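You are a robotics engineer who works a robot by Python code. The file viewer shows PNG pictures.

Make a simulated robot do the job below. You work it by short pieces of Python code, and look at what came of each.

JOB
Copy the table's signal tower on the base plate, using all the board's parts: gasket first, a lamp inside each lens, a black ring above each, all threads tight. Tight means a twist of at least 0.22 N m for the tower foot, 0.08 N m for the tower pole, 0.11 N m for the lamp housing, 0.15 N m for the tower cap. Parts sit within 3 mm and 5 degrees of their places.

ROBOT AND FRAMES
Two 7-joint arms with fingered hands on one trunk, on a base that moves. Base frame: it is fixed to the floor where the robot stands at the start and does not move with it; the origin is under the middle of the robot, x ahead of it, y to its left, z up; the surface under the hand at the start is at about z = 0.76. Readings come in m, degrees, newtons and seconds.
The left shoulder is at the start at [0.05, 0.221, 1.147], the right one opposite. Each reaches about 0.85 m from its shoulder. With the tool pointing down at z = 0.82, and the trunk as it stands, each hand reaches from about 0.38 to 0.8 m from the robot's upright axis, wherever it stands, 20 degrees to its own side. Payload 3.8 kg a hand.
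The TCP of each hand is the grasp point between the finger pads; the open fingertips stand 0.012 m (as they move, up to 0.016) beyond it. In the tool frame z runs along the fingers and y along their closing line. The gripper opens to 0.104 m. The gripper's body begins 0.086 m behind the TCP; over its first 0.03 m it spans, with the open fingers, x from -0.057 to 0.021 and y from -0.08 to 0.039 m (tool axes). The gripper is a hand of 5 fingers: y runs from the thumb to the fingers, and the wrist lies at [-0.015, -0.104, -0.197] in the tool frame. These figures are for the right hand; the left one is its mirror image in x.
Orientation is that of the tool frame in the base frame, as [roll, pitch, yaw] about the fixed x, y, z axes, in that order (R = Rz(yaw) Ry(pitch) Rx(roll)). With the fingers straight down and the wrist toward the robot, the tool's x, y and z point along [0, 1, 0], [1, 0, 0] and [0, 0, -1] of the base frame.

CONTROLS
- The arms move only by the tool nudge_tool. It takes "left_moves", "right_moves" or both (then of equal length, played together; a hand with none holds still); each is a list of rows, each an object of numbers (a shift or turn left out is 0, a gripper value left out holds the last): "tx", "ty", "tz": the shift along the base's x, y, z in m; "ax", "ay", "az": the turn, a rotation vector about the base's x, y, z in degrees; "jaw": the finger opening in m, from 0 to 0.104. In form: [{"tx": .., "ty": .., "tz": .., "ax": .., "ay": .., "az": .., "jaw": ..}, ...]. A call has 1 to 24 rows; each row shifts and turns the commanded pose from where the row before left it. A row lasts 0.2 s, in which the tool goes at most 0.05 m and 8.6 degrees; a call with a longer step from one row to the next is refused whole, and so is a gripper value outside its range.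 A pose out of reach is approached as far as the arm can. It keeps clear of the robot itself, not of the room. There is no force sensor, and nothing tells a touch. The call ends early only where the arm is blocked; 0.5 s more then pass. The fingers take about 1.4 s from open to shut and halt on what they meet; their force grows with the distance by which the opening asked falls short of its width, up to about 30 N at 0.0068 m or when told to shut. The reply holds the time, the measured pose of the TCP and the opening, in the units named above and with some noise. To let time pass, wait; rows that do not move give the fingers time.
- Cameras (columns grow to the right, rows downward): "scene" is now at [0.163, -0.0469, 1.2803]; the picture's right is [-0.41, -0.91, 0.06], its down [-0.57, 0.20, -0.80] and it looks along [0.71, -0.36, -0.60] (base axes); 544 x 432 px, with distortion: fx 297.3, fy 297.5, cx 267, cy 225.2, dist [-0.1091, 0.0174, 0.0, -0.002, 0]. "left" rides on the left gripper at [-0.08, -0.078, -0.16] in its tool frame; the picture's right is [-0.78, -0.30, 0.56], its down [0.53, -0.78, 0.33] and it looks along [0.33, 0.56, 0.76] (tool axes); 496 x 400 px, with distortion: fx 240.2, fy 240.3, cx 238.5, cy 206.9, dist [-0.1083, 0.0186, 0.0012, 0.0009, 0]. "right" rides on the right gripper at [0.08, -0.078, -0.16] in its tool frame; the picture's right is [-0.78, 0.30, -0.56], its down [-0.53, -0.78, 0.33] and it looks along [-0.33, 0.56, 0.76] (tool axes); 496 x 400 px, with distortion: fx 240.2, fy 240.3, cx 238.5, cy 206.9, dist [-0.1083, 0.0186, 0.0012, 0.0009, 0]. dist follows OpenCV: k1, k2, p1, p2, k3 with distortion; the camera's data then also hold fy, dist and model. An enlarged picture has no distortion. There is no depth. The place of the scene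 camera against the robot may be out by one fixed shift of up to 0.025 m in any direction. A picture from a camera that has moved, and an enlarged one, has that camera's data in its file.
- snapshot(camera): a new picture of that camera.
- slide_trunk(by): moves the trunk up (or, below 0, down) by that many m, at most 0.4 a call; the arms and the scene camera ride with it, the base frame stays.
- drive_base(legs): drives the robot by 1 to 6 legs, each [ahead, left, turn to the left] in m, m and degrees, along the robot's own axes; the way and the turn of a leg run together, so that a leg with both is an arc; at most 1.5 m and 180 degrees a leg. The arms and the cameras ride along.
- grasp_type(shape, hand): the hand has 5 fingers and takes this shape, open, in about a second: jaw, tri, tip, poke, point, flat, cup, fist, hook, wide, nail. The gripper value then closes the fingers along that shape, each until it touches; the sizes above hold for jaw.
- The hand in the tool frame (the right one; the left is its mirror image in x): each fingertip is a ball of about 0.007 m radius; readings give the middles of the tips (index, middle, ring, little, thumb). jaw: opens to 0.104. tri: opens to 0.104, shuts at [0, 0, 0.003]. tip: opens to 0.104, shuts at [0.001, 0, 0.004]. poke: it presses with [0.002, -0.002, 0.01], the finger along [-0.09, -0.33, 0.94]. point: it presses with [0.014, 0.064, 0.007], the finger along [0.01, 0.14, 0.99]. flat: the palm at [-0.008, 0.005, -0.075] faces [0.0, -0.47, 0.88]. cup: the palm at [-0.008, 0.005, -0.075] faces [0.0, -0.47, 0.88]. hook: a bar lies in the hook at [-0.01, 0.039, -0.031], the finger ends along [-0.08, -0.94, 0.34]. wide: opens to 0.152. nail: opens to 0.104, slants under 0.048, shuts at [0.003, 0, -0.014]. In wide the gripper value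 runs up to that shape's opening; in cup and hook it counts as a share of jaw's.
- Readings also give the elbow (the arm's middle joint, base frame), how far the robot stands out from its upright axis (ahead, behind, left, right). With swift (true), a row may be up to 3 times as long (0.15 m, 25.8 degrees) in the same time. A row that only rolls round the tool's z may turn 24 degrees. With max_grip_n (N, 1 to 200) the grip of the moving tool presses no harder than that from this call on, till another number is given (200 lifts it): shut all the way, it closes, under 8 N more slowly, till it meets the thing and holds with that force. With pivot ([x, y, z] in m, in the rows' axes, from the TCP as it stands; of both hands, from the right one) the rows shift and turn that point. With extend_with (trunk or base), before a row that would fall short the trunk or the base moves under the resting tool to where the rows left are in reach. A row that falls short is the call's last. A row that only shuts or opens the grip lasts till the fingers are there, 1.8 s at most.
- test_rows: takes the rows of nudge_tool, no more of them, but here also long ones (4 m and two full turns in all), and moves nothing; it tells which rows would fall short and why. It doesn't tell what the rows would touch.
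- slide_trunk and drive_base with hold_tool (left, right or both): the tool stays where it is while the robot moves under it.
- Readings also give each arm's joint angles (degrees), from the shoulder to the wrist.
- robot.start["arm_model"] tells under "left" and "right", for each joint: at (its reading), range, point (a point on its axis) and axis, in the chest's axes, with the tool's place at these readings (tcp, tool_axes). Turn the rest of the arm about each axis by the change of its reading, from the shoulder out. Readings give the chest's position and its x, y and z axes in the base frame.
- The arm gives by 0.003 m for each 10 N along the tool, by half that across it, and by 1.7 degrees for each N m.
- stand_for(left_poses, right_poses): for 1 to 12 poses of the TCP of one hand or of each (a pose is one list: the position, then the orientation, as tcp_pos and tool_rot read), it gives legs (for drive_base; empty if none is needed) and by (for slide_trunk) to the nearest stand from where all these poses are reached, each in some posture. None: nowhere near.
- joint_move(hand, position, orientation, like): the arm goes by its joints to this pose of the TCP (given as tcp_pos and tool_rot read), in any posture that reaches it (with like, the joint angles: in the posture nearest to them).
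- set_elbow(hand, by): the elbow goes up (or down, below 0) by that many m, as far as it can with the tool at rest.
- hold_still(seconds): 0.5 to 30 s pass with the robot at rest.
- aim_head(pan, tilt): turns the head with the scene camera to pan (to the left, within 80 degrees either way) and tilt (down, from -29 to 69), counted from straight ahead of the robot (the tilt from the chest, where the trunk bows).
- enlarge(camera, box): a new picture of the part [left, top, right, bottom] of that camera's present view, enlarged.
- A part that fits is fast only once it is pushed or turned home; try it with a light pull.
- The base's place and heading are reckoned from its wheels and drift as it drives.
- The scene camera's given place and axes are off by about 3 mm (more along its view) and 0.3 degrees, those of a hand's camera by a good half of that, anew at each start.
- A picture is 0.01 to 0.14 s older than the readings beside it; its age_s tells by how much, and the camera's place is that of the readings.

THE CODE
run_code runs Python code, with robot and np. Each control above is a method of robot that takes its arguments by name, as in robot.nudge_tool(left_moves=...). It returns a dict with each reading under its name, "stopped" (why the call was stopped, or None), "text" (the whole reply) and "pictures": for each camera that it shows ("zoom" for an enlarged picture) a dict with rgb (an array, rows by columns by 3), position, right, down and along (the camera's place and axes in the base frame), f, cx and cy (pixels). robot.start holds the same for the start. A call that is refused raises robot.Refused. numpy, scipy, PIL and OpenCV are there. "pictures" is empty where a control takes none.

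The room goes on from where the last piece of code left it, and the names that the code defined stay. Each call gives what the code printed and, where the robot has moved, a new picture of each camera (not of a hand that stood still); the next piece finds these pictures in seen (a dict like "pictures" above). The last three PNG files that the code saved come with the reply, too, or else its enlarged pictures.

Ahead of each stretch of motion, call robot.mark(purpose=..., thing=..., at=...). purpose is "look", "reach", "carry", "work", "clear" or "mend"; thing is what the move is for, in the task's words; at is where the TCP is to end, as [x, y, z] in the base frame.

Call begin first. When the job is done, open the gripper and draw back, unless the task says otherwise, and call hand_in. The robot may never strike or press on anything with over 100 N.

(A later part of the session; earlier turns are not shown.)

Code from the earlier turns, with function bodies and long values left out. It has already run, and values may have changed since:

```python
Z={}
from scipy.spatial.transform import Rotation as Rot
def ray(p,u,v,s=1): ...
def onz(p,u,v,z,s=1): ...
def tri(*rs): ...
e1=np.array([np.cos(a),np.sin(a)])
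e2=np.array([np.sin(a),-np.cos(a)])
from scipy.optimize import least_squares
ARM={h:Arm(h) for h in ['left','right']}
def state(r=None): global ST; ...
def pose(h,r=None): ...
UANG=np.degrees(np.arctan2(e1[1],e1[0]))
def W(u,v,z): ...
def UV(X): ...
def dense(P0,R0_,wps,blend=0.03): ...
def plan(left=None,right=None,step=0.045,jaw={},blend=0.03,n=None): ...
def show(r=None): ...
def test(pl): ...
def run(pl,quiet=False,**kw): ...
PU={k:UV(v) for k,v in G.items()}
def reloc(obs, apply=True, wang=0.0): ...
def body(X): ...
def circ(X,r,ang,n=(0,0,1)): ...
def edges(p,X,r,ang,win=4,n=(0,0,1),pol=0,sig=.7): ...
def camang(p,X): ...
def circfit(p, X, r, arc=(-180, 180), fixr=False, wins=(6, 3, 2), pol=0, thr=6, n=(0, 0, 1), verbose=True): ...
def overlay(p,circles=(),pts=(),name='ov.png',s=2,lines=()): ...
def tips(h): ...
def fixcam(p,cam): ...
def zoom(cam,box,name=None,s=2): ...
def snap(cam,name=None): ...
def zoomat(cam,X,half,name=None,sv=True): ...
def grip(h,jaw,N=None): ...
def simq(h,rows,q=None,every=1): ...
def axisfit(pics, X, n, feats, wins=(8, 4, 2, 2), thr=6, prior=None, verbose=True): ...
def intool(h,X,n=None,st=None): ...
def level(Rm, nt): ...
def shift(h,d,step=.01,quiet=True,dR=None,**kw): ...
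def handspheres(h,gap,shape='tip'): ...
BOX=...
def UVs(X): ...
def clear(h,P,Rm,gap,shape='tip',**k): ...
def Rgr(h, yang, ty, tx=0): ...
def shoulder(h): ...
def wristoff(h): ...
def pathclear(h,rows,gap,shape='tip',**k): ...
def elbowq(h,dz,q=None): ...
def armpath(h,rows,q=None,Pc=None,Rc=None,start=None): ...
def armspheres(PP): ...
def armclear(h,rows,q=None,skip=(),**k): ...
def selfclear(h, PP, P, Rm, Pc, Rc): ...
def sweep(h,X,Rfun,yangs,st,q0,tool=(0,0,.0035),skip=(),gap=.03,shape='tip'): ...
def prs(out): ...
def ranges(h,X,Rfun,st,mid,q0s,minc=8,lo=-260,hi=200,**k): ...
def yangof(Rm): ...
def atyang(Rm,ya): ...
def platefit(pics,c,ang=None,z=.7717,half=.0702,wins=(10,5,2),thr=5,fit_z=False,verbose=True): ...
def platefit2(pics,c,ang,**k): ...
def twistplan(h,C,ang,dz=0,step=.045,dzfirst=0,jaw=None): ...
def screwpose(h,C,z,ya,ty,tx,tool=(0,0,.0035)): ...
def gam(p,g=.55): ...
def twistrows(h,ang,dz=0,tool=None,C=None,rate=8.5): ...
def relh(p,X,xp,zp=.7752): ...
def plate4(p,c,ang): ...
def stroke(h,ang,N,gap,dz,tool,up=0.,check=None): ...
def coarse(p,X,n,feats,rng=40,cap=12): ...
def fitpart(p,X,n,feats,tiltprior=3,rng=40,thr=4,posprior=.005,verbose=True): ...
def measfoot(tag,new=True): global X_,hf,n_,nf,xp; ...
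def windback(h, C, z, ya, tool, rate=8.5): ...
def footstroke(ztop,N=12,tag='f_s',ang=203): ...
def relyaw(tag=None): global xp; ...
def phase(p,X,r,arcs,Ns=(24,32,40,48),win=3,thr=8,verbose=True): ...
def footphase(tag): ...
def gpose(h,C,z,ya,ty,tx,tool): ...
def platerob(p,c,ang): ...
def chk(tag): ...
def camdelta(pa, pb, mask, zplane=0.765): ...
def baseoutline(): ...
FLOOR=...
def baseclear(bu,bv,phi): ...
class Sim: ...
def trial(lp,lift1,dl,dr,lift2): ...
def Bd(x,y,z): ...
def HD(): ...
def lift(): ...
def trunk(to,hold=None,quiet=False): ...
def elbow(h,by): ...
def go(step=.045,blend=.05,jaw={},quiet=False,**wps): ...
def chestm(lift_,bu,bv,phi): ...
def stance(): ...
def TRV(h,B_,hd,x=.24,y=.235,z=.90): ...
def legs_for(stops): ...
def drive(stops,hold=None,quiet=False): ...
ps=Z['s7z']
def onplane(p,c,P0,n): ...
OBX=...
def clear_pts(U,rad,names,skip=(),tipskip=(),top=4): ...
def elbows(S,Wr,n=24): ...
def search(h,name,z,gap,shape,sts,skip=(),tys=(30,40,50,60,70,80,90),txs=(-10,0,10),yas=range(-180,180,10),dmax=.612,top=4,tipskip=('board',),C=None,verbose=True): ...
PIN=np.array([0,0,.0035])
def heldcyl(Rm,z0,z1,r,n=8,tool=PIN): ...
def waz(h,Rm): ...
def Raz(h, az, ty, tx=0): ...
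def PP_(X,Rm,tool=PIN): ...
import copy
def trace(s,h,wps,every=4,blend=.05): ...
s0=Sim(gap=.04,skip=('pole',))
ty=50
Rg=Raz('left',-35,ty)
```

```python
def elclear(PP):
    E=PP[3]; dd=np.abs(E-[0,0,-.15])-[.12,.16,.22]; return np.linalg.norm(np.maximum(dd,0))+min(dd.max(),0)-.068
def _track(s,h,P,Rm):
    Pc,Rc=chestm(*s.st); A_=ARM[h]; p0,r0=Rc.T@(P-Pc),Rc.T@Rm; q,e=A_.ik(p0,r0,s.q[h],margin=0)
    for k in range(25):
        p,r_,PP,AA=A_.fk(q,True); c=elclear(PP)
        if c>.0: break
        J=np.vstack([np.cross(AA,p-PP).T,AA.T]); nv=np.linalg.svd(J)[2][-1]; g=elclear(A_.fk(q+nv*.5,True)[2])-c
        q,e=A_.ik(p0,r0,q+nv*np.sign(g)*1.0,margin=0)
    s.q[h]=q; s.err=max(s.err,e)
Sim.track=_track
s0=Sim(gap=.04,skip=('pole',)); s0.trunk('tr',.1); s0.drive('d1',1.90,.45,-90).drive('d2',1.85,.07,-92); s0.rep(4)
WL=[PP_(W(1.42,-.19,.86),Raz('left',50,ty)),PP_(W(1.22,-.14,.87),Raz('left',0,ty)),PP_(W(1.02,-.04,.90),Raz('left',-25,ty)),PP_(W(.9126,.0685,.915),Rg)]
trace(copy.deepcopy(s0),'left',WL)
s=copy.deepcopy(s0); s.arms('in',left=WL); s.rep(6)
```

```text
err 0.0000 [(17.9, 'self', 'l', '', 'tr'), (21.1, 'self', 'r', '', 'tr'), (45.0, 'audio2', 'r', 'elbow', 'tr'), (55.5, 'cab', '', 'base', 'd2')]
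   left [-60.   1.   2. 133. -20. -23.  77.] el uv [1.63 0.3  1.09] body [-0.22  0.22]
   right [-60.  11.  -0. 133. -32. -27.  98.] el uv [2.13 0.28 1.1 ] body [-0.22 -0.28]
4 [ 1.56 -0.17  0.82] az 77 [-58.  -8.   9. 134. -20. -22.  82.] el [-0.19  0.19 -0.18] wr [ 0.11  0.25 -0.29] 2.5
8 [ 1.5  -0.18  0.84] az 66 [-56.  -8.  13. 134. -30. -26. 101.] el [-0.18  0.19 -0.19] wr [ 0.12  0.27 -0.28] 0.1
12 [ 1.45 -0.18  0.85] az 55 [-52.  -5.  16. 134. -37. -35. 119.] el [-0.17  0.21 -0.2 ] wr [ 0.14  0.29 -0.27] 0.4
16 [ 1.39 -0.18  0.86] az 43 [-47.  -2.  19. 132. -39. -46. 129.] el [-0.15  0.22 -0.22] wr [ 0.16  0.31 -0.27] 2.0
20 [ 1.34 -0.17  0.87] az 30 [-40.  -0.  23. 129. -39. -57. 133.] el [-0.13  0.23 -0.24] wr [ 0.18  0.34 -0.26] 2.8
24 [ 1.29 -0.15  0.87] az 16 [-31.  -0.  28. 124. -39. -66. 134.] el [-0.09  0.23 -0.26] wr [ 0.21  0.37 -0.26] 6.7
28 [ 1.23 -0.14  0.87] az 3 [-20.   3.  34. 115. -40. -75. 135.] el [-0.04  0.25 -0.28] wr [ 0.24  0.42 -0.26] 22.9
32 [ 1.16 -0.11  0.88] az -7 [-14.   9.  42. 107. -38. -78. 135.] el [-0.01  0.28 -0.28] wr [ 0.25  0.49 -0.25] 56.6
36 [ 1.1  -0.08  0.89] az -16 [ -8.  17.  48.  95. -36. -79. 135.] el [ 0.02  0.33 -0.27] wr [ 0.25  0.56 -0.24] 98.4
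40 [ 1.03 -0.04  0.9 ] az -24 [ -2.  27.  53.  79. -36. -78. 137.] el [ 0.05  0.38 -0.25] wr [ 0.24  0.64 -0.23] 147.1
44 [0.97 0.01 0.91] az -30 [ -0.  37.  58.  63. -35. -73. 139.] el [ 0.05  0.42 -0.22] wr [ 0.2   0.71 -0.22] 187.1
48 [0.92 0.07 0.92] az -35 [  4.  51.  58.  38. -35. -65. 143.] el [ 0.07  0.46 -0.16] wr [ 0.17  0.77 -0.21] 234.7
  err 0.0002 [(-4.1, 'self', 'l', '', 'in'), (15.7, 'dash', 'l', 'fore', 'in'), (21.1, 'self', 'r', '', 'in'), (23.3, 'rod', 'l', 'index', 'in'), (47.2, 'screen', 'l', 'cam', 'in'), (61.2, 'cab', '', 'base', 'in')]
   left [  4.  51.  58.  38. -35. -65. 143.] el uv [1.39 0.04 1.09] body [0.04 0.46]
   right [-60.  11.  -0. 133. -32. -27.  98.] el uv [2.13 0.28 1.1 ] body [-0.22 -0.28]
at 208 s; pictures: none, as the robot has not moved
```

```python
for lf in (0.0,0.03):
    print('=========',lf)
    s0=Sim(gap=.04,skip=('pole',)); s0.trunk('tr',lf); s0.drive('d1',1.90,.45,-90).drive('d2',1.85,.07,-92); s0.rep(4)
    ty=50; Rg=Raz('left',-38,ty)
    WL=[PP_(W(1.44,-.22,.78),Raz('left',55,ty)),PP_(W(1.22,-.16,.85),Raz('left',5,ty)),PP_(W(1.02,-.04,.90),Raz('left',-25,ty)),PP_(W(.9126,.0685,.915),Rg)]
    s=copy.deepcopy(s0); s.arms('in',left=WL); s.rep(6)
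    s.held={'left':heldcyl(Rg,-.14,.033,.007)}; s.skip=('pole','polesock'); s.gap=.014
    tl=TRV('left',s.B,s.hd(),x=.28,z=.76); tl=(tl[0],Raz('left',waz('left',tl[1]),ty))
    s.arms('out',left=[PP_(W(.9126,.0685,.955),Rg),PP_(W(1.0,-.04,.945),Raz('left',-28,ty)),PP_(W(1.2,-.16,.86),Raz('left',0,ty)),PP_(W(1.44,-.22,.78),Raz('left',55,ty)),tl]); s.rep(6)
    s.drive('t1',1.93,.16,-130).drive('t2',1.90,.19,-190).drive('t3',1.815,.19,-218); s.rep(5)
    s.skip=('pole','rod','housing'); s.shape='tri'; s.gap=.035
    Rr=Raz('right',-32,90)
    print('right az now',waz('right',s.pose('right')[1]),UV(s.pose('right')[0]))
    WR=[PP_(W(1.40,-.14,.80),Raz('right',-15,55)),PP_(W(1.2,-.08,.87),Raz('right',-12,80)),PP_(W(1.02,.02,.885),Raz('right',-25,90)),PP_(W(.9135,.138,.885),Rr)]
    s.arms('rin',right=WR); s.rep(7)
```

```text
========= 0.0
  err 0.0001 [(17.9, 'self', 'l', '', 'tr'), (21.1, 'self', 'r', '', 'tr'), (37.3, 'screen', 'l', 'shoulder', 'd2'), (38.1, 'table', 'l', 'palm', 'd2')]
   left [-60.  -1.   3. 135. -21. -19.  78.] el uv [1.64 0.29 1.01] body [-0.21  0.22]
   right [-61.   8.   1. 135. -35. -22.  99.] el uv [2.12 0.27 1.02] body [-0.21 -0.26]
  err 0.0001 [(-4.1, 'self', 'l', '', 'in'), (20.4, 'dash', 'l', 'fore', 'in'), (21.1, 'self', 'r', '', 'in'), (24.8, 'rod', 'l', 'index', 'in'), (37.3, 'screen', 'l', 'shoulder', 'in'), (52.2, 'table', 'l', 'elbow', 'in')]
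   left [  3.  52.  68.  55. -31. -78. 130.] el uv [1.38 0.04 0.99] body [0.05 0.47]
   right [-61.   8.   1. 135. -35. -22.  99.] el uv [2.12 0.27 1.02] body [-0.21 -0.26]
  err 0.0000 [(4.0, 'screen', 'l', 'cam', 'out'), (10.3, 'self', 'l', '', 'out'), (16.0, 'board', 'l', 'held', 'out'), (20.0, 'dash', 'l', 'fore', 'out'), (21.1, 'self', 'r', '', 'out'), (28.0, 'table', 'l', 'held', 'out')]
   left [-61.   8.   1. 139. -47. -19. 122.] el uv [1.59 0.29 1.01] body [-0.21  0.26]
   right [-61.   8.   1. 135. -35. -22.  99.] el uv [2.12 0.27 1.02] body [-0.21 -0.26]
  err 0.0000 [(-56.2, 'table', 'r', 'index', 't3'), (-5.6, 'cab', '', 'base', 't3'), (6.4, 'table', 'l', 'little', 't1'), (15.7, 'audio', 'r', 'elbow', 't1'), (20.7, 'self', 'l', '', 't1')]
   left [-61.   8.   1. 139. -47. -19. 122.] el uv [2.14 0.27 1.01] body [-0.21  0.26]
   right [-61.   8.   1. 135. -35. -22.  99.] el uv [ 1.82 -0.15  1.02] body [-0.21 -0.26]
right az now -38.03056199182782 [1.4815 0.1511 0.7016]
  err 0.0002 [(-61.8, 'table', 'r', 'tip', 'rin'), (-5.6, 'cab', '', 'base', 'rin'), (4.4, 'self', 'r', '', 'rin'), (20.7, 'self', 'l', '', 'rin'), (26.4, 'polesock', 'r', 'little', 'rin'), (42.2, 'dash', 'r', 'cam', 'rin'), (46.8, 'red', 'r', 'little', 'rin')]
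   left [-61.   8.   1. 139. -47. -19. 122.] el uv [2.14 0.27 1.01] body [-0.21  0.26]
   right [ 41.  27.  29.  40. 112. -26. -20.] el uv [1.42 0.03 0.95] body [ 0.21 -0.37]
========= 0.03
  err 0.0001 [(17.9, 'self', 'l', '', 'tr'), (21.1, 'self', 'r', '', 'tr'), (39.0, 'table', 'l', 'palm', 'd2'), (43.5, 'screen', 'l', 'shoulder', 'd2')]
   left [-60.  -1.   3. 134. -21. -21.  78.] el uv [1.64 0.29 1.04] body [-0.21  0.22]
   right [-61.   9.   0. 134. -34. -24.  99.] el uv [2.12 0.27 1.04] body [-0.21 -0.27]
  err 0.0001 [(-0.2, 'self', 'l', '', 'in'), (20.4, 'dash', 'l', 'fore', 'in'), (21.1, 'self', 'r', '', 'in'), (24.8, 'rod', 'l', 'index', 'in'), (43.5, 'screen', 'l', 'shoulder', 'in'), (61.2, 'cab', '', 'base', 'in')]
   left [  4.  51.  65.  51. -33. -75. 134.] el uv [1.38 0.04 1.02] body [0.05 0.47]
   right [-61.   9.   0. 134. -34. -24.  99.] el uv [2.12 0.27 1.04] body [-0.21 -0.27]
  err 0.0000 [(4.0, 'screen', 'l', 'cam', 'out'), (9.3, 'self', 'l', '', 'out'), (16.0, 'board', 'l', 'held', 'out'), (19.8, 'dash', 'l', 'fore', 'out'), (21.1, 'self', 'r', '', 'out'), (28.0, 'table', 'l', 'held', 'out')]
   left [-57.   8.   0. 132. -51. -18. 126.] el uv [1.59 0.28 1.02] body [-0.2   0.26]
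   right [-61.   9.   0. 134. -34. -24.  99.] el uv [2.12 0.27 1.04] body [-0.21 -0.27]
  err 0.0000 [(-38.3, 'table', 'r', 'tip', 't3'), (-5.6, 'cab', '', 'base', 't3'), (6.4, 'table', 'l', 'little', 't1'), (10.4, 'audio', 'r', 'elbow', 't1'), (20.7, 'self', 'l', '', 't1')]
   left [-57.   8.   0. 132. -51. -18. 126.] el uv [2.14 0.27 1.02] body [-0.2   0.26]
   right [-61.   9.   0. 134. -34. -24.  99.] el uv [ 1.82 -0.15  1.04] body [-0.21 -0.27]
right az now -38.0305622653065 [1.4815 0.1511 0.7316]
  err 0.0006 [(-39.6, 'table', 'r', 'tip', 'rin'), (-5.6, 'cab', '', 'base', 'rin'), (13.5, 'dash', 'r', 'fore', 'rin'), (14.0, 'self', 'r', '', 'rin'), (20.7, 'self', 'l', '', 'rin'), (26.8, 'polesock', 'r', 'little', 'rin'), (47.4, 'red', 'r', 'little', 'rin')]
   left [-57.   8.   0. 132. -51. -18. 126.] el uv [2.14 0.27 1.02] body [-0.2   0.26]
   right [ 54.  31.  38.  11. 119. -36. -46.] el uv [1.39 0.03 1.03] body [ 0.24 -0.39]
at 208 s; pictures: none, as the robot has not moved
```

```python
robot.mark(purpose='reach',thing='tower pole',at=W(.9126,.0685,.915).tolist())
print(legs_for([(1.875,.24,-92)]))
drive([(1.875,.24,-92)])
show()
snap('left','l9'); snap('scene','s9')
```

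```text
[[0.8327, 0.1118, 7.39]]
stance [  0.2     1.879   0.247 -92.307] t 214.2 None
left uvz [1.6376 0.0183 0.9006] rot [-179.9, 34.9, -161.5] gap 0.04 q [-59.3, 1.2, 1.9, 131.7, -19.3, -25.6, 77.0] elbow [1.6579 0.482  1.1837]
right uvz [2.1048 0.0034 0.9042] rot [179.8, -35.5, 98.2] gap 0.0408 q [-60.0, 12.3, -1.0, 132.0, -30.8, -29.0, 97.1] elbow [2.1662 0.4604 1.1877]
t 214.2 base uv [1.879  0.2471] hd 58.6 chest [1.8817, -1.0991, 1.3538] pitch 0.1 trunk [-0.425, 0.031] out [0.29, 0.381, 0.347, 0.352] stopped None
at 214 s; pictures: scene, right, left, l9.png, s9.png
```

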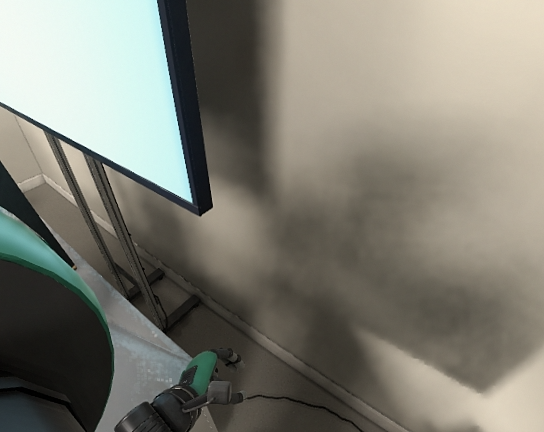

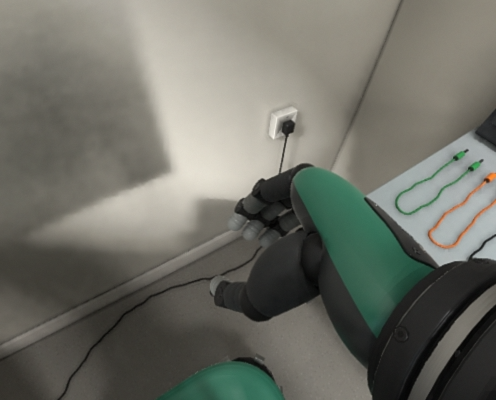

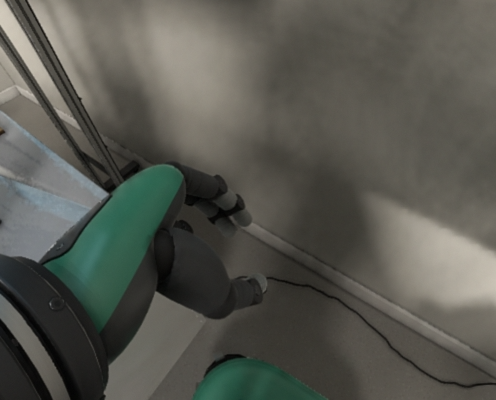

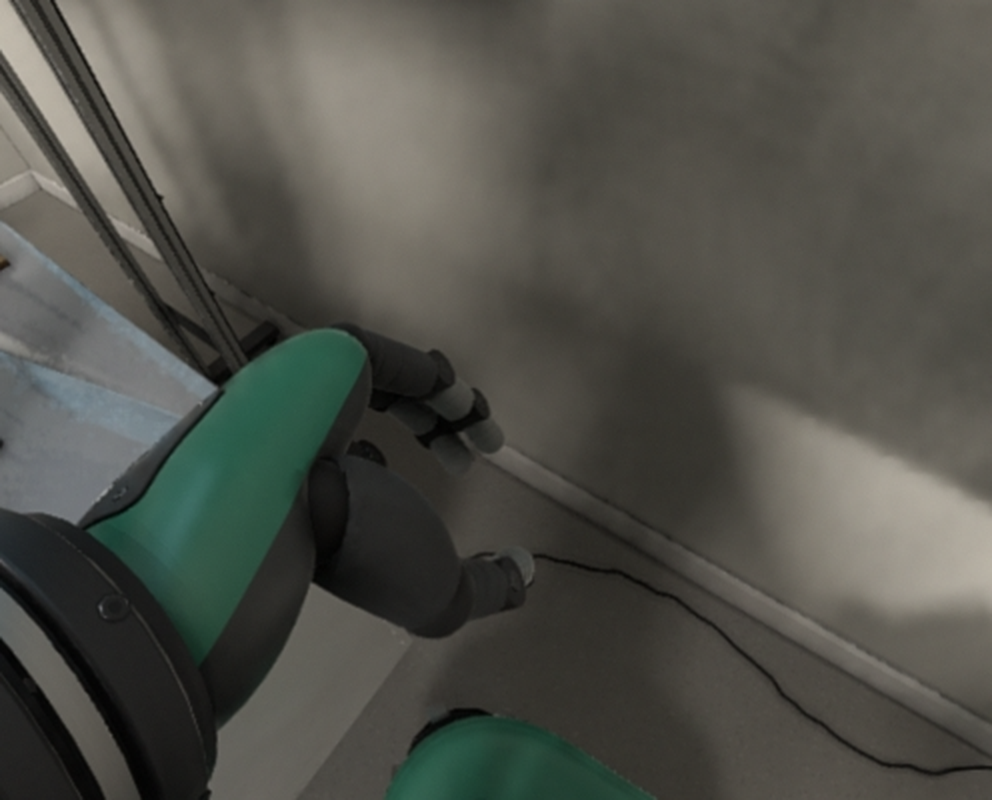

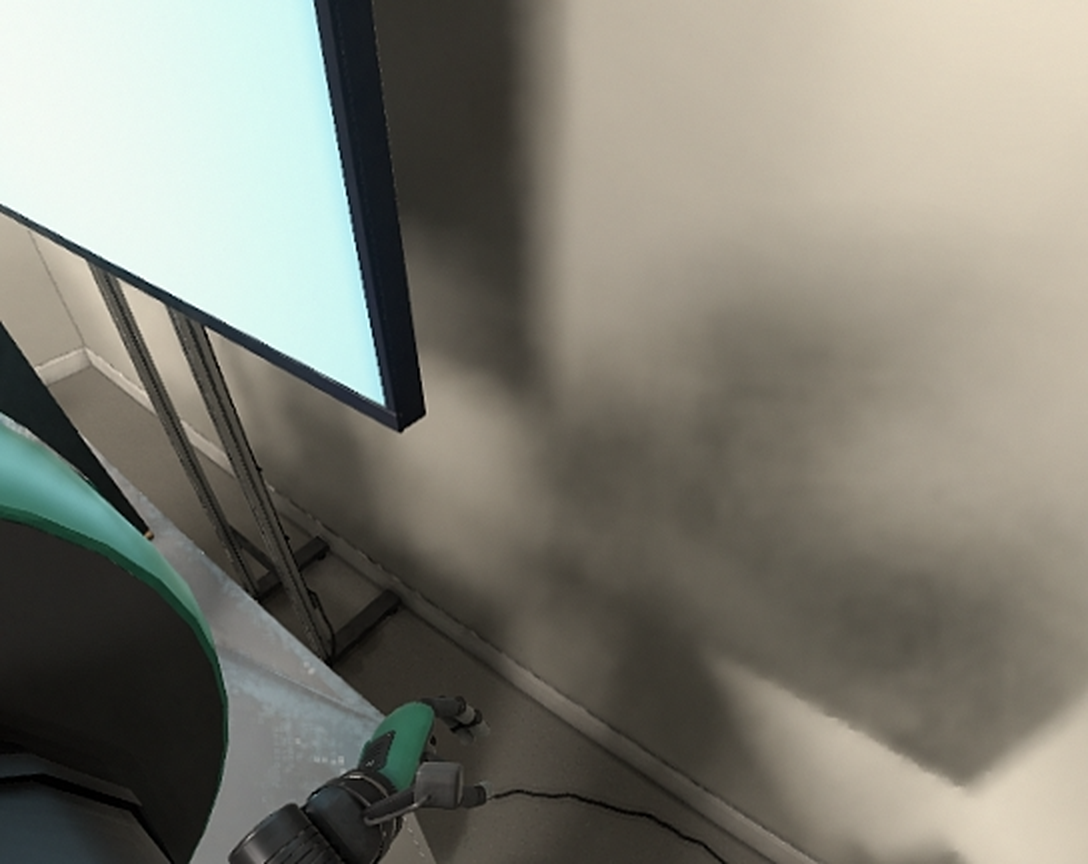

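```python
p9=Z['s9']
X,r=tri(ray(p9,400,432,2),ray(ps,803,346,2)); print('screen corner',UV(X),r)
X,r=tri(ray(p9,425,412,2),ray(ps,816,339,2)); print('screen back corner',UV(X),r)
X,r=tri(ray(p9,152,533,2),ray(ps,454,535,2)); print('dash corner',UV(X),r)
print('cord',[UV(onz(Z['l9'],*c,.003,2)).round(3).tolist() for c in [(537,555),(620,573),(700,620),(780,690),(850,745),(930,772),(990,768)]])
print('wall foot',[UV(onz(Z['l9'],*c,0,2)).round(3).tolist() for c in [(600,520),(900,710)]])
print('cab corner',UV(onz(Z['l9'],412,640,.08,2)))
print('edge',[UV(onz(Z['l9'],*c,.76,2)).round(3).tolist() for c in [(10,228),(210,382)]],[UV(onz(p9,*c,.76,2)).round(3).tolist() for c in [(130,495),(370,703),(432,850)]])
zoom('scene',[20,150,170,290],'a'); 
```

```text
screen corner [ 1.502  -0.066   1.1761] [1.6, 1.6]
screen back corner [ 1.5012 -0.0963  1.1763] [0.1, 0.1]
dash corner [1.2015 0.0828 0.9859] [5.4, 5.4]
cord [[1.575, -0.284, 0.003], [1.752, -0.352, 0.003], [1.945, -0.355, 0.003], [2.143, -0.313, 0.003], [2.299, -0.29, 0.003], [2.453, -0.328, 0.003], [2.558, -0.4, 0.003]]
wall foot [[1.656, -0.443, 0.0], [2.381, -0.411, 0.0]]
cab corner [1.4718 0.0284 0.08  ]
edge [[0.841, 0.008, 0.76], [1.334, 0.01, 0.76]] [[0.803, 0.026, 0.76], [1.437, 0.01, 0.76], [1.616, 0.084, 0.76]]
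at 214 s; pictures: a.png
```

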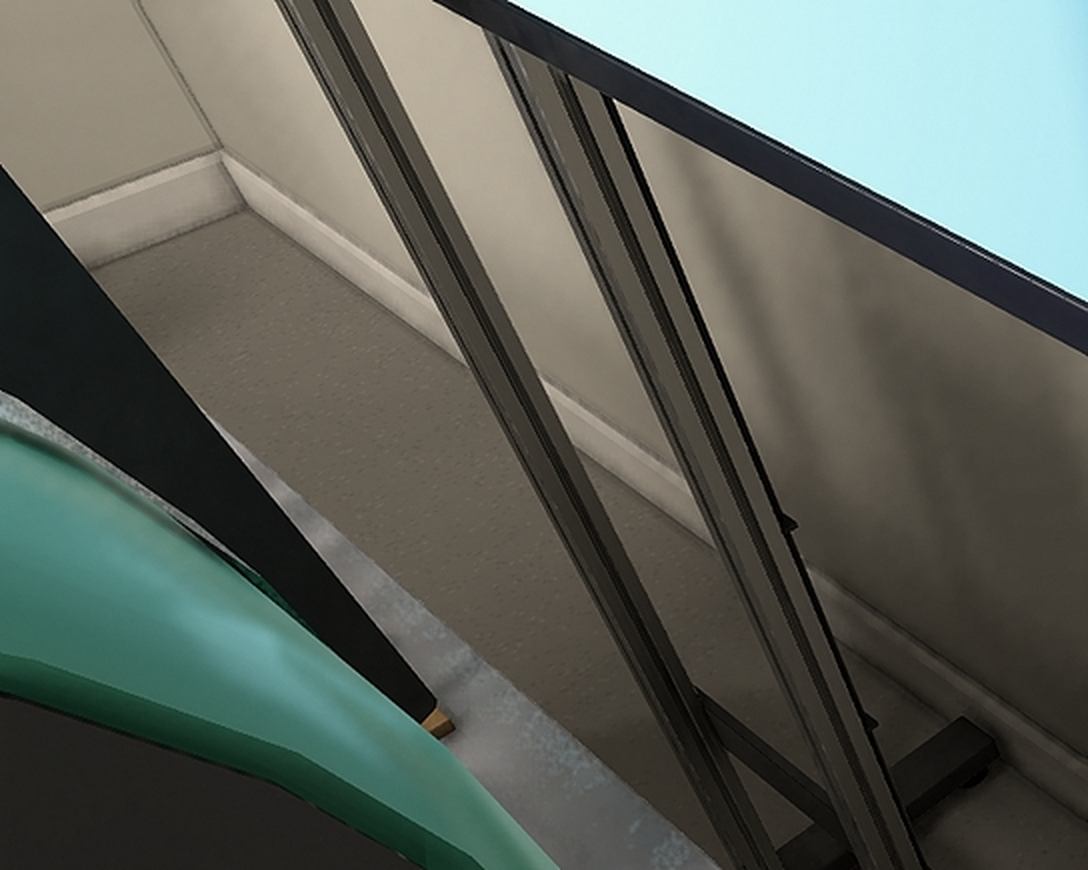

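```python
X,r=tri(ray(Z['a'],437,702,2),ray(ps,454,535,2)); print('dash corner',UV(X),r, 'board corner',UV(onz(Z['a'],453,722,.772,2)))
BOX['screen']=((-.14,1.515),(-.2,-.075),(1.165,2))
FLOOR['cord']=((1.4,1.6),(-.5,-.23)); FLOOR['cord2']=((1.6,2.2),(-.5,-.32))
drive([(1.858,.055,-92)])
trunk(0.01)
robot.grasp_type(shape='tip',hand='left')
state(robot.hold_still(seconds=.5)) if False else None
s0=Sim(gap=.04,skip=('pole',))
ty=50; Rg=Raz('left',-38,ty)
WL=[PP_(W(1.44,-.22,.78),Raz('left',55,ty)),PP_(W(1.22,-.16,.85),Raz('left',5,ty)),PP_(W(1.08,-.075,.89),Raz('left',-20,ty))]
s=copy.deepcopy(s0); s.arms('in',left=WL); s.rep(6)
pl=plan(left=WL,jaw={'left':.04},blend=.08); print(len(pl['left_moves']),test(pl))
```

```text
dash corner [1.1991 0.0823 0.9877] [2.6, 2.6] board corner [0.9505 0.0467 0.772 ]
stance [  0.2     1.858   0.053 -91.407] t 216.2 None
left uvz [ 1.6195 -0.1803  0.7127] rot [180.0, 34.9, -162.3] gap 0.04 q [-59.7, -11.2, 5.6, 134.7, 0.8, -18.1, 49.2] elbow [1.6957 0.2642 1.0206]
right uvz [ 2.0882 -0.1918  0.7143] rot [179.8, -35.5, 97.7] gap 0.0408 q [-60.5, -7.2, 5.1, 135.0, -6.1, -17.7, 59.7] elbow [2.0525 0.2595 1.0229]
t 219.1 base uv [1.8584 0.0532] hd 57.7 chest [1.9922, -0.8922, 1.1644] pitch 7.3 trunk [-0.235, 0.221] out [0.29, 0.39, 0.337, 0.351] stopped None
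  err 0.0001 [(-23.9, 'self', 'l', '', 'in'), (-0.7, 'self', 'r', '', 'in'), (54.1, 'screen', 'l', 'shoulder', 'in'), (67.7, 'table', 'l', 'elbow', 'in'), (71.8, 'cord', '', 'base', 'in'), (89.0, 'dash', 'l', 'palm', 'in')]
   left [ -7.  23.  57. 104. -29. -90. 126.] el uv [1.5  0.07 0.9 ] body [-0.    0.36]
   right [-60.  -7.   5. 135.  -6. -18.  60.] el uv [2.05 0.26 1.02] body [-0.21 -0.19]
18 every row is in reach
left fingertips at the last pose, as now bent (base frame): [[1.373, -0.399, 0.888], [1.448, -0.388, 0.913], [1.462, -0.398, 0.907], [1.471, -0.406, 0.901], [1.458, -0.319, 0.889]]
at 221 s; pictures: scene, right, left
```

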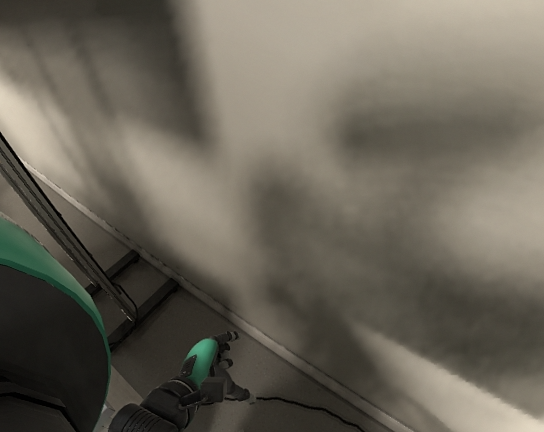

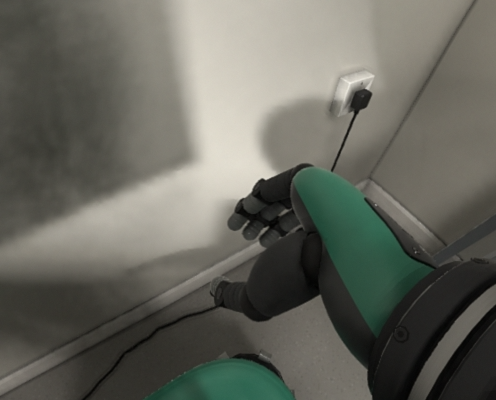

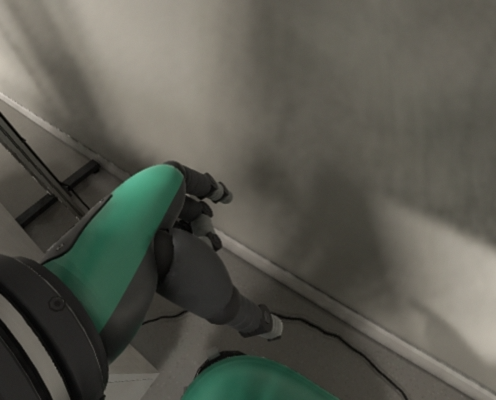

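```python
r=run(pl)
snap('left','p_a')
```

```text
left uvz [ 1.0834 -0.0772  0.889 ] rot [-179.6, 49.8, -46.4] gap 0.0398 q [-16.5, 29.1, 53.8, 103.6, -20.0, -93.5, 134.6] elbow [1.4761 0.0976 0.9283]
right uvz [ 2.0875 -0.192   0.7131] rot [179.9, -35.2, 97.6] gap 0.0408 q [-60.4, -7.2, 5.1, 134.9, -6.2, -17.7, 59.7] elbow [2.0498 0.2585 1.0231]
t 228.2 base uv [1.8584 0.0532] hd 57.7 chest [1.993, -0.8929, 1.1627] pitch 7.4 trunk [-0.235, 0.221] out [0.29, 0.39, 0.793, 0.351] stopped None
at 228 s; pictures: scene, left, p_a.png
```

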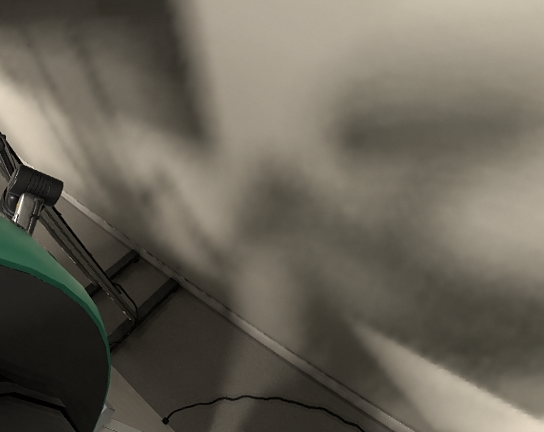

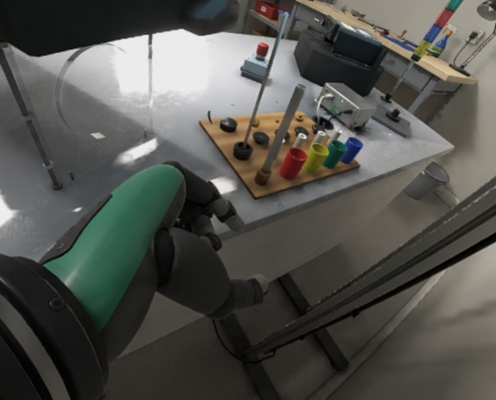

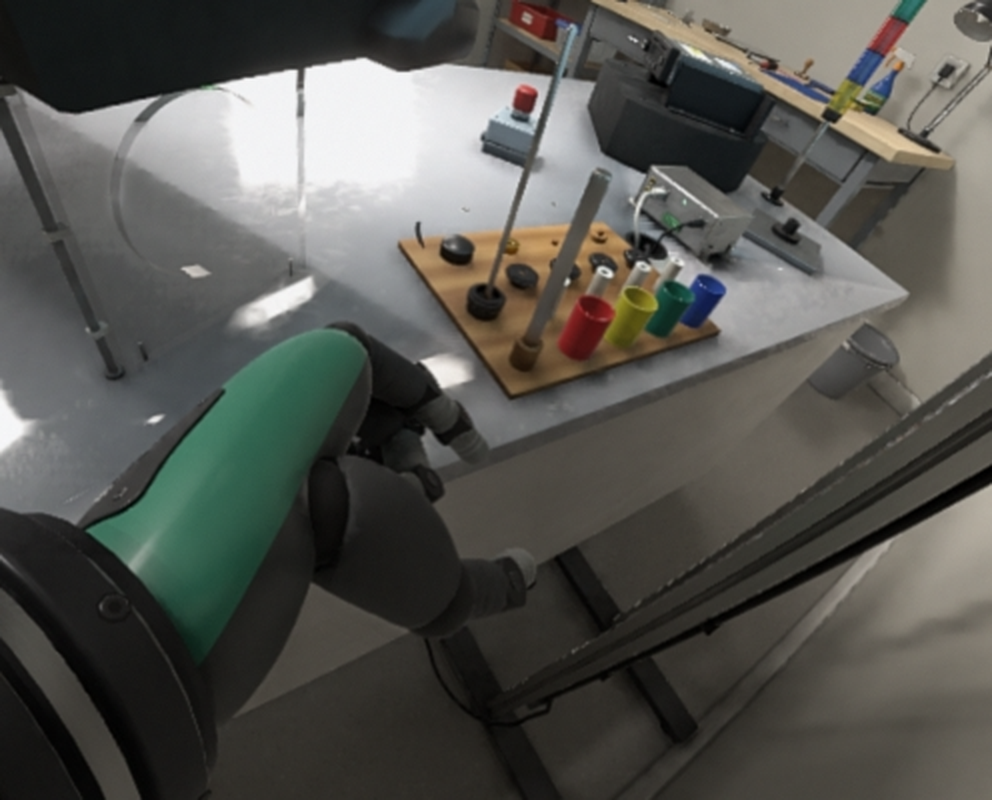

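```python
zoom('left',[195,70,365,207],'p_b'); zoom('left',[225,125,310,195],'p_c'); zoom('left',[255,5,330,105],'p_d')
```

```text
at 228 s; pictures: p_b.png, p_c.png, p_d.png
```

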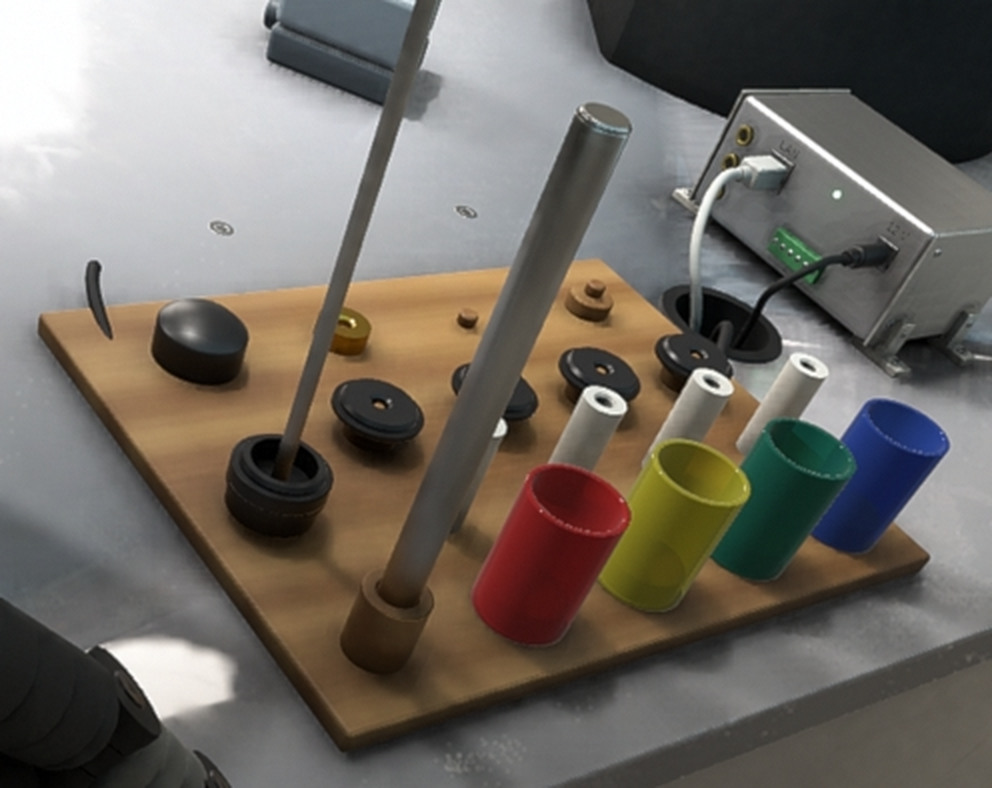

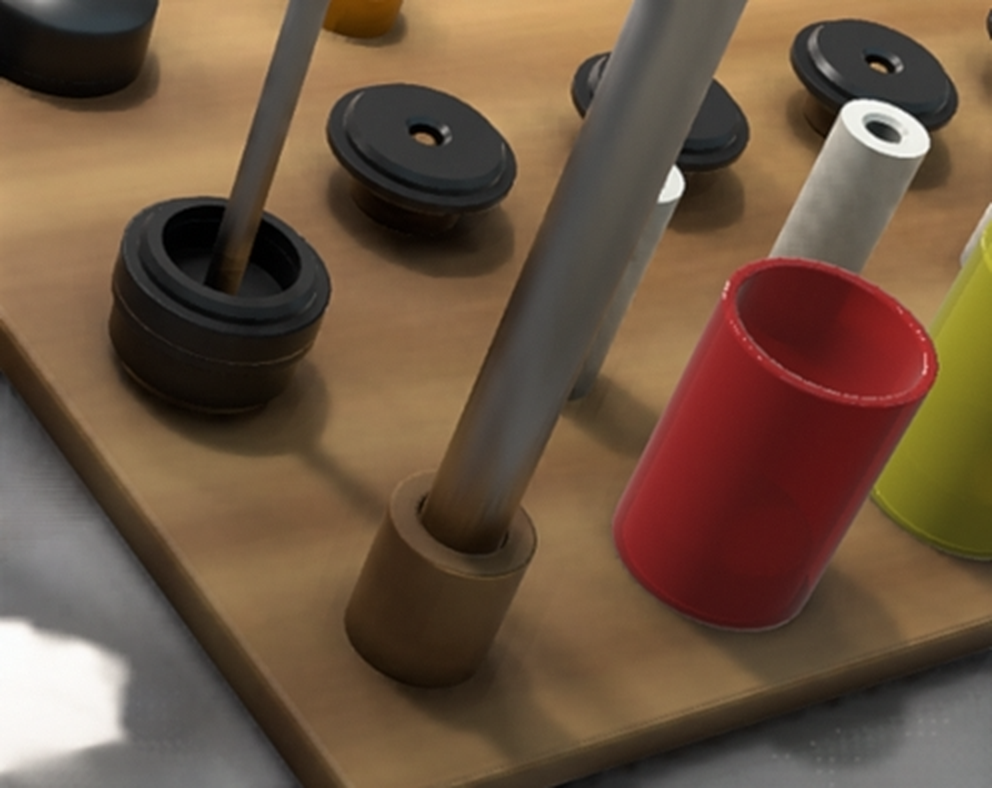

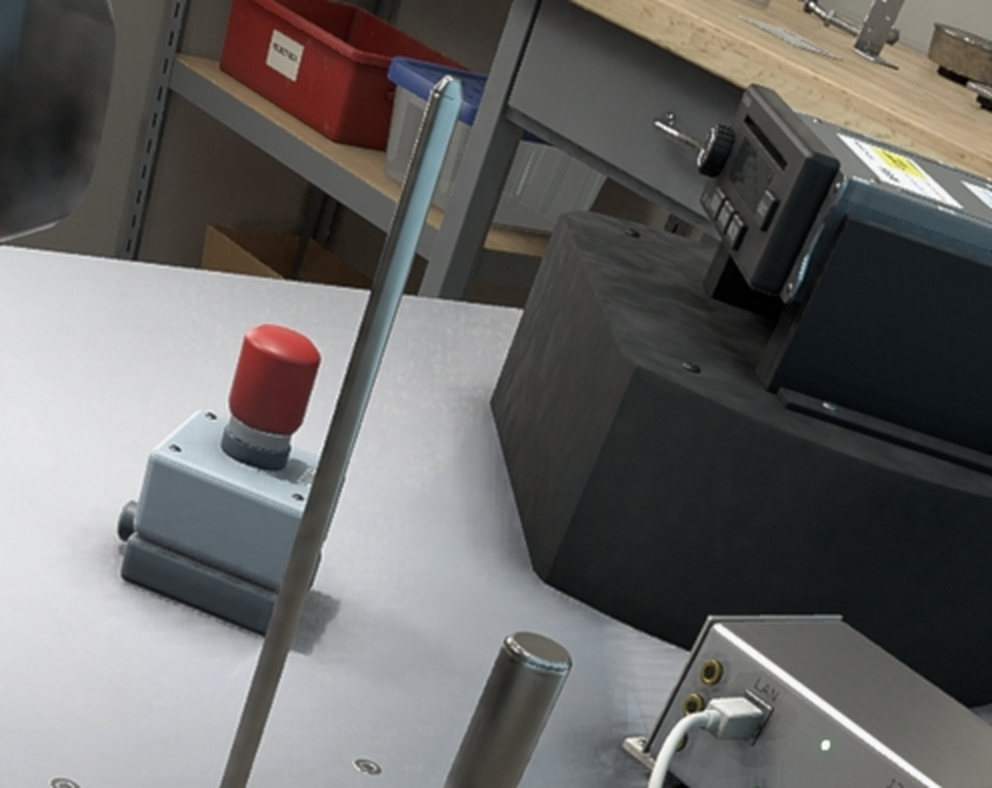

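```python
obs=[('p_b',380,403,'ring4'),('p_b',601,368,'ring2'),('p_b',697,353,'ring1'),('p_b',605,401,'lamp3'),('p_b',712,381,'lamp2'),('p_b',808,365,'lamp1'),('p_b',579,497,'red'),('p_b',702,472,'yellow'),('p_b',813,448,'green'),('p_b',906,427,'blue'),('p_b',347,320,'brass'),('p_b',595,286,'gasketpeg'),('p_b',604,118,'poletop'),('p_b',40,316,'bcorner_far'),('p_d',449,79,'rodtop'),('p_a',907,293,'tcorner')]
def pnp(obs,tilt=False):
    # offset of the true features against my table frame, as seen in these pictures
    c=np.mean([W(*(PU[o[3]] if isinstance(o[3],str) else o[3])) for o in obs],0)
    def f(x):
        out=[]
        for p,cc,r_,n in obs:
            p=Z[p] if isinstance(p,str) else p; X=W(*(PU[n] if isinstance(n,str) else n)); X=c+Rot.from_rotvec([x[4],x[5],x[3]] if tilt else [0,0,x[3]]).apply(X-c)+x[:3]
            o,d=ray(p,cc,r_,2); out+=list(np.cross(X-o,d)*1000*min(1,.4/np.linalg.norm(X-o)))
        return np.array(out)
    s=least_squares(f,np.zeros(6 if tilt else 4),loss='soft_l1',x_scale=.001); print('du,dv,dz mm',np.round([s.x[:2]@e1*1e3,s.x[:2]@e2*1e3,s.x[2]*1e3],1),'rot',np.degrees(s.x[3:]).round(2),'res',np.linalg.norm(s.fun.reshape(-1,3),axis=1).round(1)); return s.x
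pnp(obs); pnp(obs,True)
reloc(obs[:14]); pnp(obs)
pa=Z['p_a']
print('pole top',UV(onz(Z['p_b'],604,118,.9476,2)),'sock',UV(onz(Z['p_c'],463,522,.803,2)),'housing',UV(onz(Z['p_c'],226,252,.797,2)))
for c in [(62,110),(365,53),(400,70),(468,50)]: print(c,UV(onz(pa,*c,.98,2)),UV(onz(pa,*c,.965,2)))
print('acr',UV(onz(pa,114,374,.76,2)),UV(onz(pa,305,278,.76,2)))
```

```text
du,dv,dz mm [4.8 3.5 0.8] rot [-0.03] res [2.6 0.6 1.6 0.7 0.6 0.5 2.3 1.2 1.1 1.  1.9 1.4 2.2 0.5 1.3 2. ]
du,dv,dz mm [5.3 3.  1.3] rot [-0.13 -0.34  0.66] res [2.6 0.1 1.  0.5 0.6 0.5 1.3 0.5 0.8 0.9 1.5 0.5 1.2 1.2 2.2 2.3]
base uv [1.8584 0.0532] -> [1.8546 0.0425] dang -0.33 res mm [2.8 1.  2.6 1.1 0.9 1.1 2.6 1.6 1.5 1.3 2.1 2.1 1.9 1.8]
du,dv,dz mm [ 1.5 -0.7  0.8] rot [0.3] res [2.6 0.6 1.6 0.7 0.6 0.5 2.3 1.2 1.1 1.  1.9 1.4 2.2 0.5 1.3 2. ]
pole top [0.9174 0.0651 0.9476] sock [0.9206 0.0621 0.803 ] housing [0.9181 0.1349 0.797 ]
(62, 110) [1.1871 0.0639 0.98  ] [1.1917 0.1055 0.965 ]
(365, 53) [1.0486 0.1431 0.98  ] [1.0252 0.2007 0.965 ]
(400, 70) [1.039  0.1174 0.98  ] [1.0138 0.1698 0.965 ]
(468, 50) [0.9657 0.1729 0.98  ] [0.9256 0.2365 0.965 ]
acr [1.2235 0.1644 0.76  ] [1.0541 0.2402 0.76  ]
at 228 s; pictures: none, as the robot has not moved
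```

```python
state(robot.nudge_tool(left_moves=[{}])) if False else None
OBX['hood']=(np.array([1.19,.07]),(-.29,-.15),(-.028,.72),(.965,1.45))
PO=W(.918,.064,.915)
for az in (-38,-43,-48):
  for ty in (50,55):
    Rg=Raz('left',az,ty); zh=Rg[:,2]*[1,1,0]; zh/=np.linalg.norm(zh)
    s=Sim(gap=.04,skip=('pole',)); s.arms('pre',left=[PP_(W(1.0,.0,.905),Raz('left',az+8,ty)),PP_(PO-zh*.03,Rg)]); s.arms('in',left=[PP_(PO,Rg)]); s.arms('up',left=[PP_(PO+[0,0,.038],Rg)]); print(az,ty); s.rep(7)
```

```text
-38 50
  err 0.0001 [(-0.7, 'self', 'r', '', 'pre'), (17.5, 'dash', 'l', 'fore', 'up'), (20.3, 'hood', 'l', 'middle', 'pre'), (28.0, 'screen', 'l', 'cam', 'up'), (31.1, 'rod', 'l', 'index', 'in'), (61.4, 'cord', '', 'base', 'pre'), (102.4, 'table', 'l', 'elbow', 'pre')]
   left [-14.  55.  70.  59. -18. -82. 132.] el uv [1.38 0.05 1.02] body [0.   0.48]
   right [-60.  -7.   5. 135.  -6. -18.  60.] el uv [2.05 0.25 1.02] body [-0.21 -0.19]
-38 55
  err 0.0001 [(-0.7, 'self', 'r', '', 'pre'), (21.1, 'dash', 'l', 'fore', 'up'), (22.9, 'hood', 'l', 'middle', 'pre'), (30.3, 'screen', 'l', 'cam', 'up'), (32.3, 'rod', 'l', 'index', 'in'), (61.4, 'cord', '', 'base', 'pre'), (101.7, 'table', 'l', 'elbow', 'pre')]
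   left [-13.  53.  69.  60. -21. -81. 138.] el uv [1.38 0.05 1.01] body [0.   0.47]
   right [-60.  -7.   5. 135.  -6. -18.  60.] el uv [2.05 0.25 1.02] body [-0.21 -0.19]
-43 50
  err 0.0001 [(-0.7, 'self', 'r', '', 'pre'), (23.4, 'screen', 'l', 'cam', 'up'), (26.4, 'hood', 'l', 'middle', 'pre'), (29.2, 'dash', 'l', 'fore', 'up'), (33.6, 'rod', 'l', 'index', 'in'), (61.4, 'cord', '', 'base', 'pre'), (102.3, 'table', 'l', 'elbow', 'pre')]
   left [ -9.  58.  67.  53. -20. -84. 136.] el uv [1.37 0.04 1.03] body [0.02 0.48]
   right [-60.  -7.   5. 135.  -6. -18.  60.] el uv [2.05 0.25 1.02] body [-0.21 -0.19]
-43 55
  err 0.0001 [(-0.7, 'self', 'r', '', 'pre'), (25.5, 'screen', 'l', 'cam', 'up'), (29.1, 'hood', 'l', 'middle', 'pre'), (33.5, 'dash', 'l', 'fore', 'up'), (35.0, 'rod', 'l', 'index', 'in'), (61.4, 'cord', '', 'base', 'pre'), (101.7, 'table', 'l', 'elbow', 'pre')]
   left [ -9.  56.  65.  54. -24. -83. 142.] el uv [1.38 0.04 1.02] body [0.02 0.48]
   right [-60.  -7.   5. 135.  -6. -18.  60.] el uv [2.05 0.25 1.02] body [-0.21 -0.19]
-48 50
  err 0.0001 [(-0.7, 'self', 'r', '', 'pre'), (19.6, 'screen', 'l', 'cam', 'up'), (33.0, 'hood', 'l', 'middle', 'pre'), (36.4, 'rod', 'l', 'index', 'in'), (39.1, 'dash', 'l', 'fore', 'up'), (61.4, 'cord', '', 'base', 'pre'), (102.3, 'table', 'l', 'elbow', 'pre')]
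   left [ -4.  62.  62.  45. -22. -86. 140.] el uv [1.36 0.02 1.04] body [0.04 0.49]
   right [-60.  -7.   5. 135.  -6. -18.  60.] el uv [2.05 0.25 1.02] body [-0.21 -0.19]
-48 55
  err 0.0001 [(-0.7, 'self', 'r', '', 'pre'), (21.7, 'screen', 'l', 'cam', 'up'), (35.9, 'hood', 'l', 'middle', 'pre'), (37.9, 'rod', 'l', 'index', 'in'), (43.1, 'dash', 'l', 'fore', 'up'), (61.4, 'cord', '', 'base', 'pre'), (101.5, 'table', 'l', 'elbow', 'pre')]
   left [ -3.  60.  61.  47. -26. -85. 146.] el uv [1.37 0.02 1.03] body [0.04 0.49]
   right [-60.  -7.   5. 135.  -6. -18.  60.] el uv [2.05 0.25 1.02] body [-0.21 -0.19]
at 228 s; pictures: none, as the robot has not moved
```

```python
az,ty=-43,50; Rg=Raz('left',az,ty); zh=Rg[:,2]*[1,1,0]; zh/=np.linalg.norm(zh); PO=W(.918,.064,.912)
go(left=[PP_(W(1.0,.0,.903),Raz('left',az+8,ty)),PP_(PO-zh*.03,Rg)],step=.035)
snap('left','p_e'); zoomat('left',PO+[0,0,-.03],.085,'p_f')
```

```text
left uvz [0.9509 0.0608 0.9148] rot [-179.9, 50.0, -24.0] gap 0.0398 q [-10.9, 49.2, 66.1, 62.9, -21.5, -87.0, 138.5] elbow [1.3956 0.0489 0.993 ]
right uvz [ 2.0822 -0.2038  0.7131] rot [179.9, -35.2, 97.6] gap 0.0408 q [-60.5, -7.1, 5.1, 135.0, -6.1, -17.7, 59.7] elbow [2.0472 0.2468 1.0231]
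t 230.3 base uv [1.8547 0.0425] hd 57.7 chest [1.9928, -0.8917, 1.1614] pitch 7.5 trunk [-0.235, 0.221] out [0.29, 0.39, 0.923, 0.351] stopped None
at 230 s; pictures: scene, left, p_e.png, p_f.png
```

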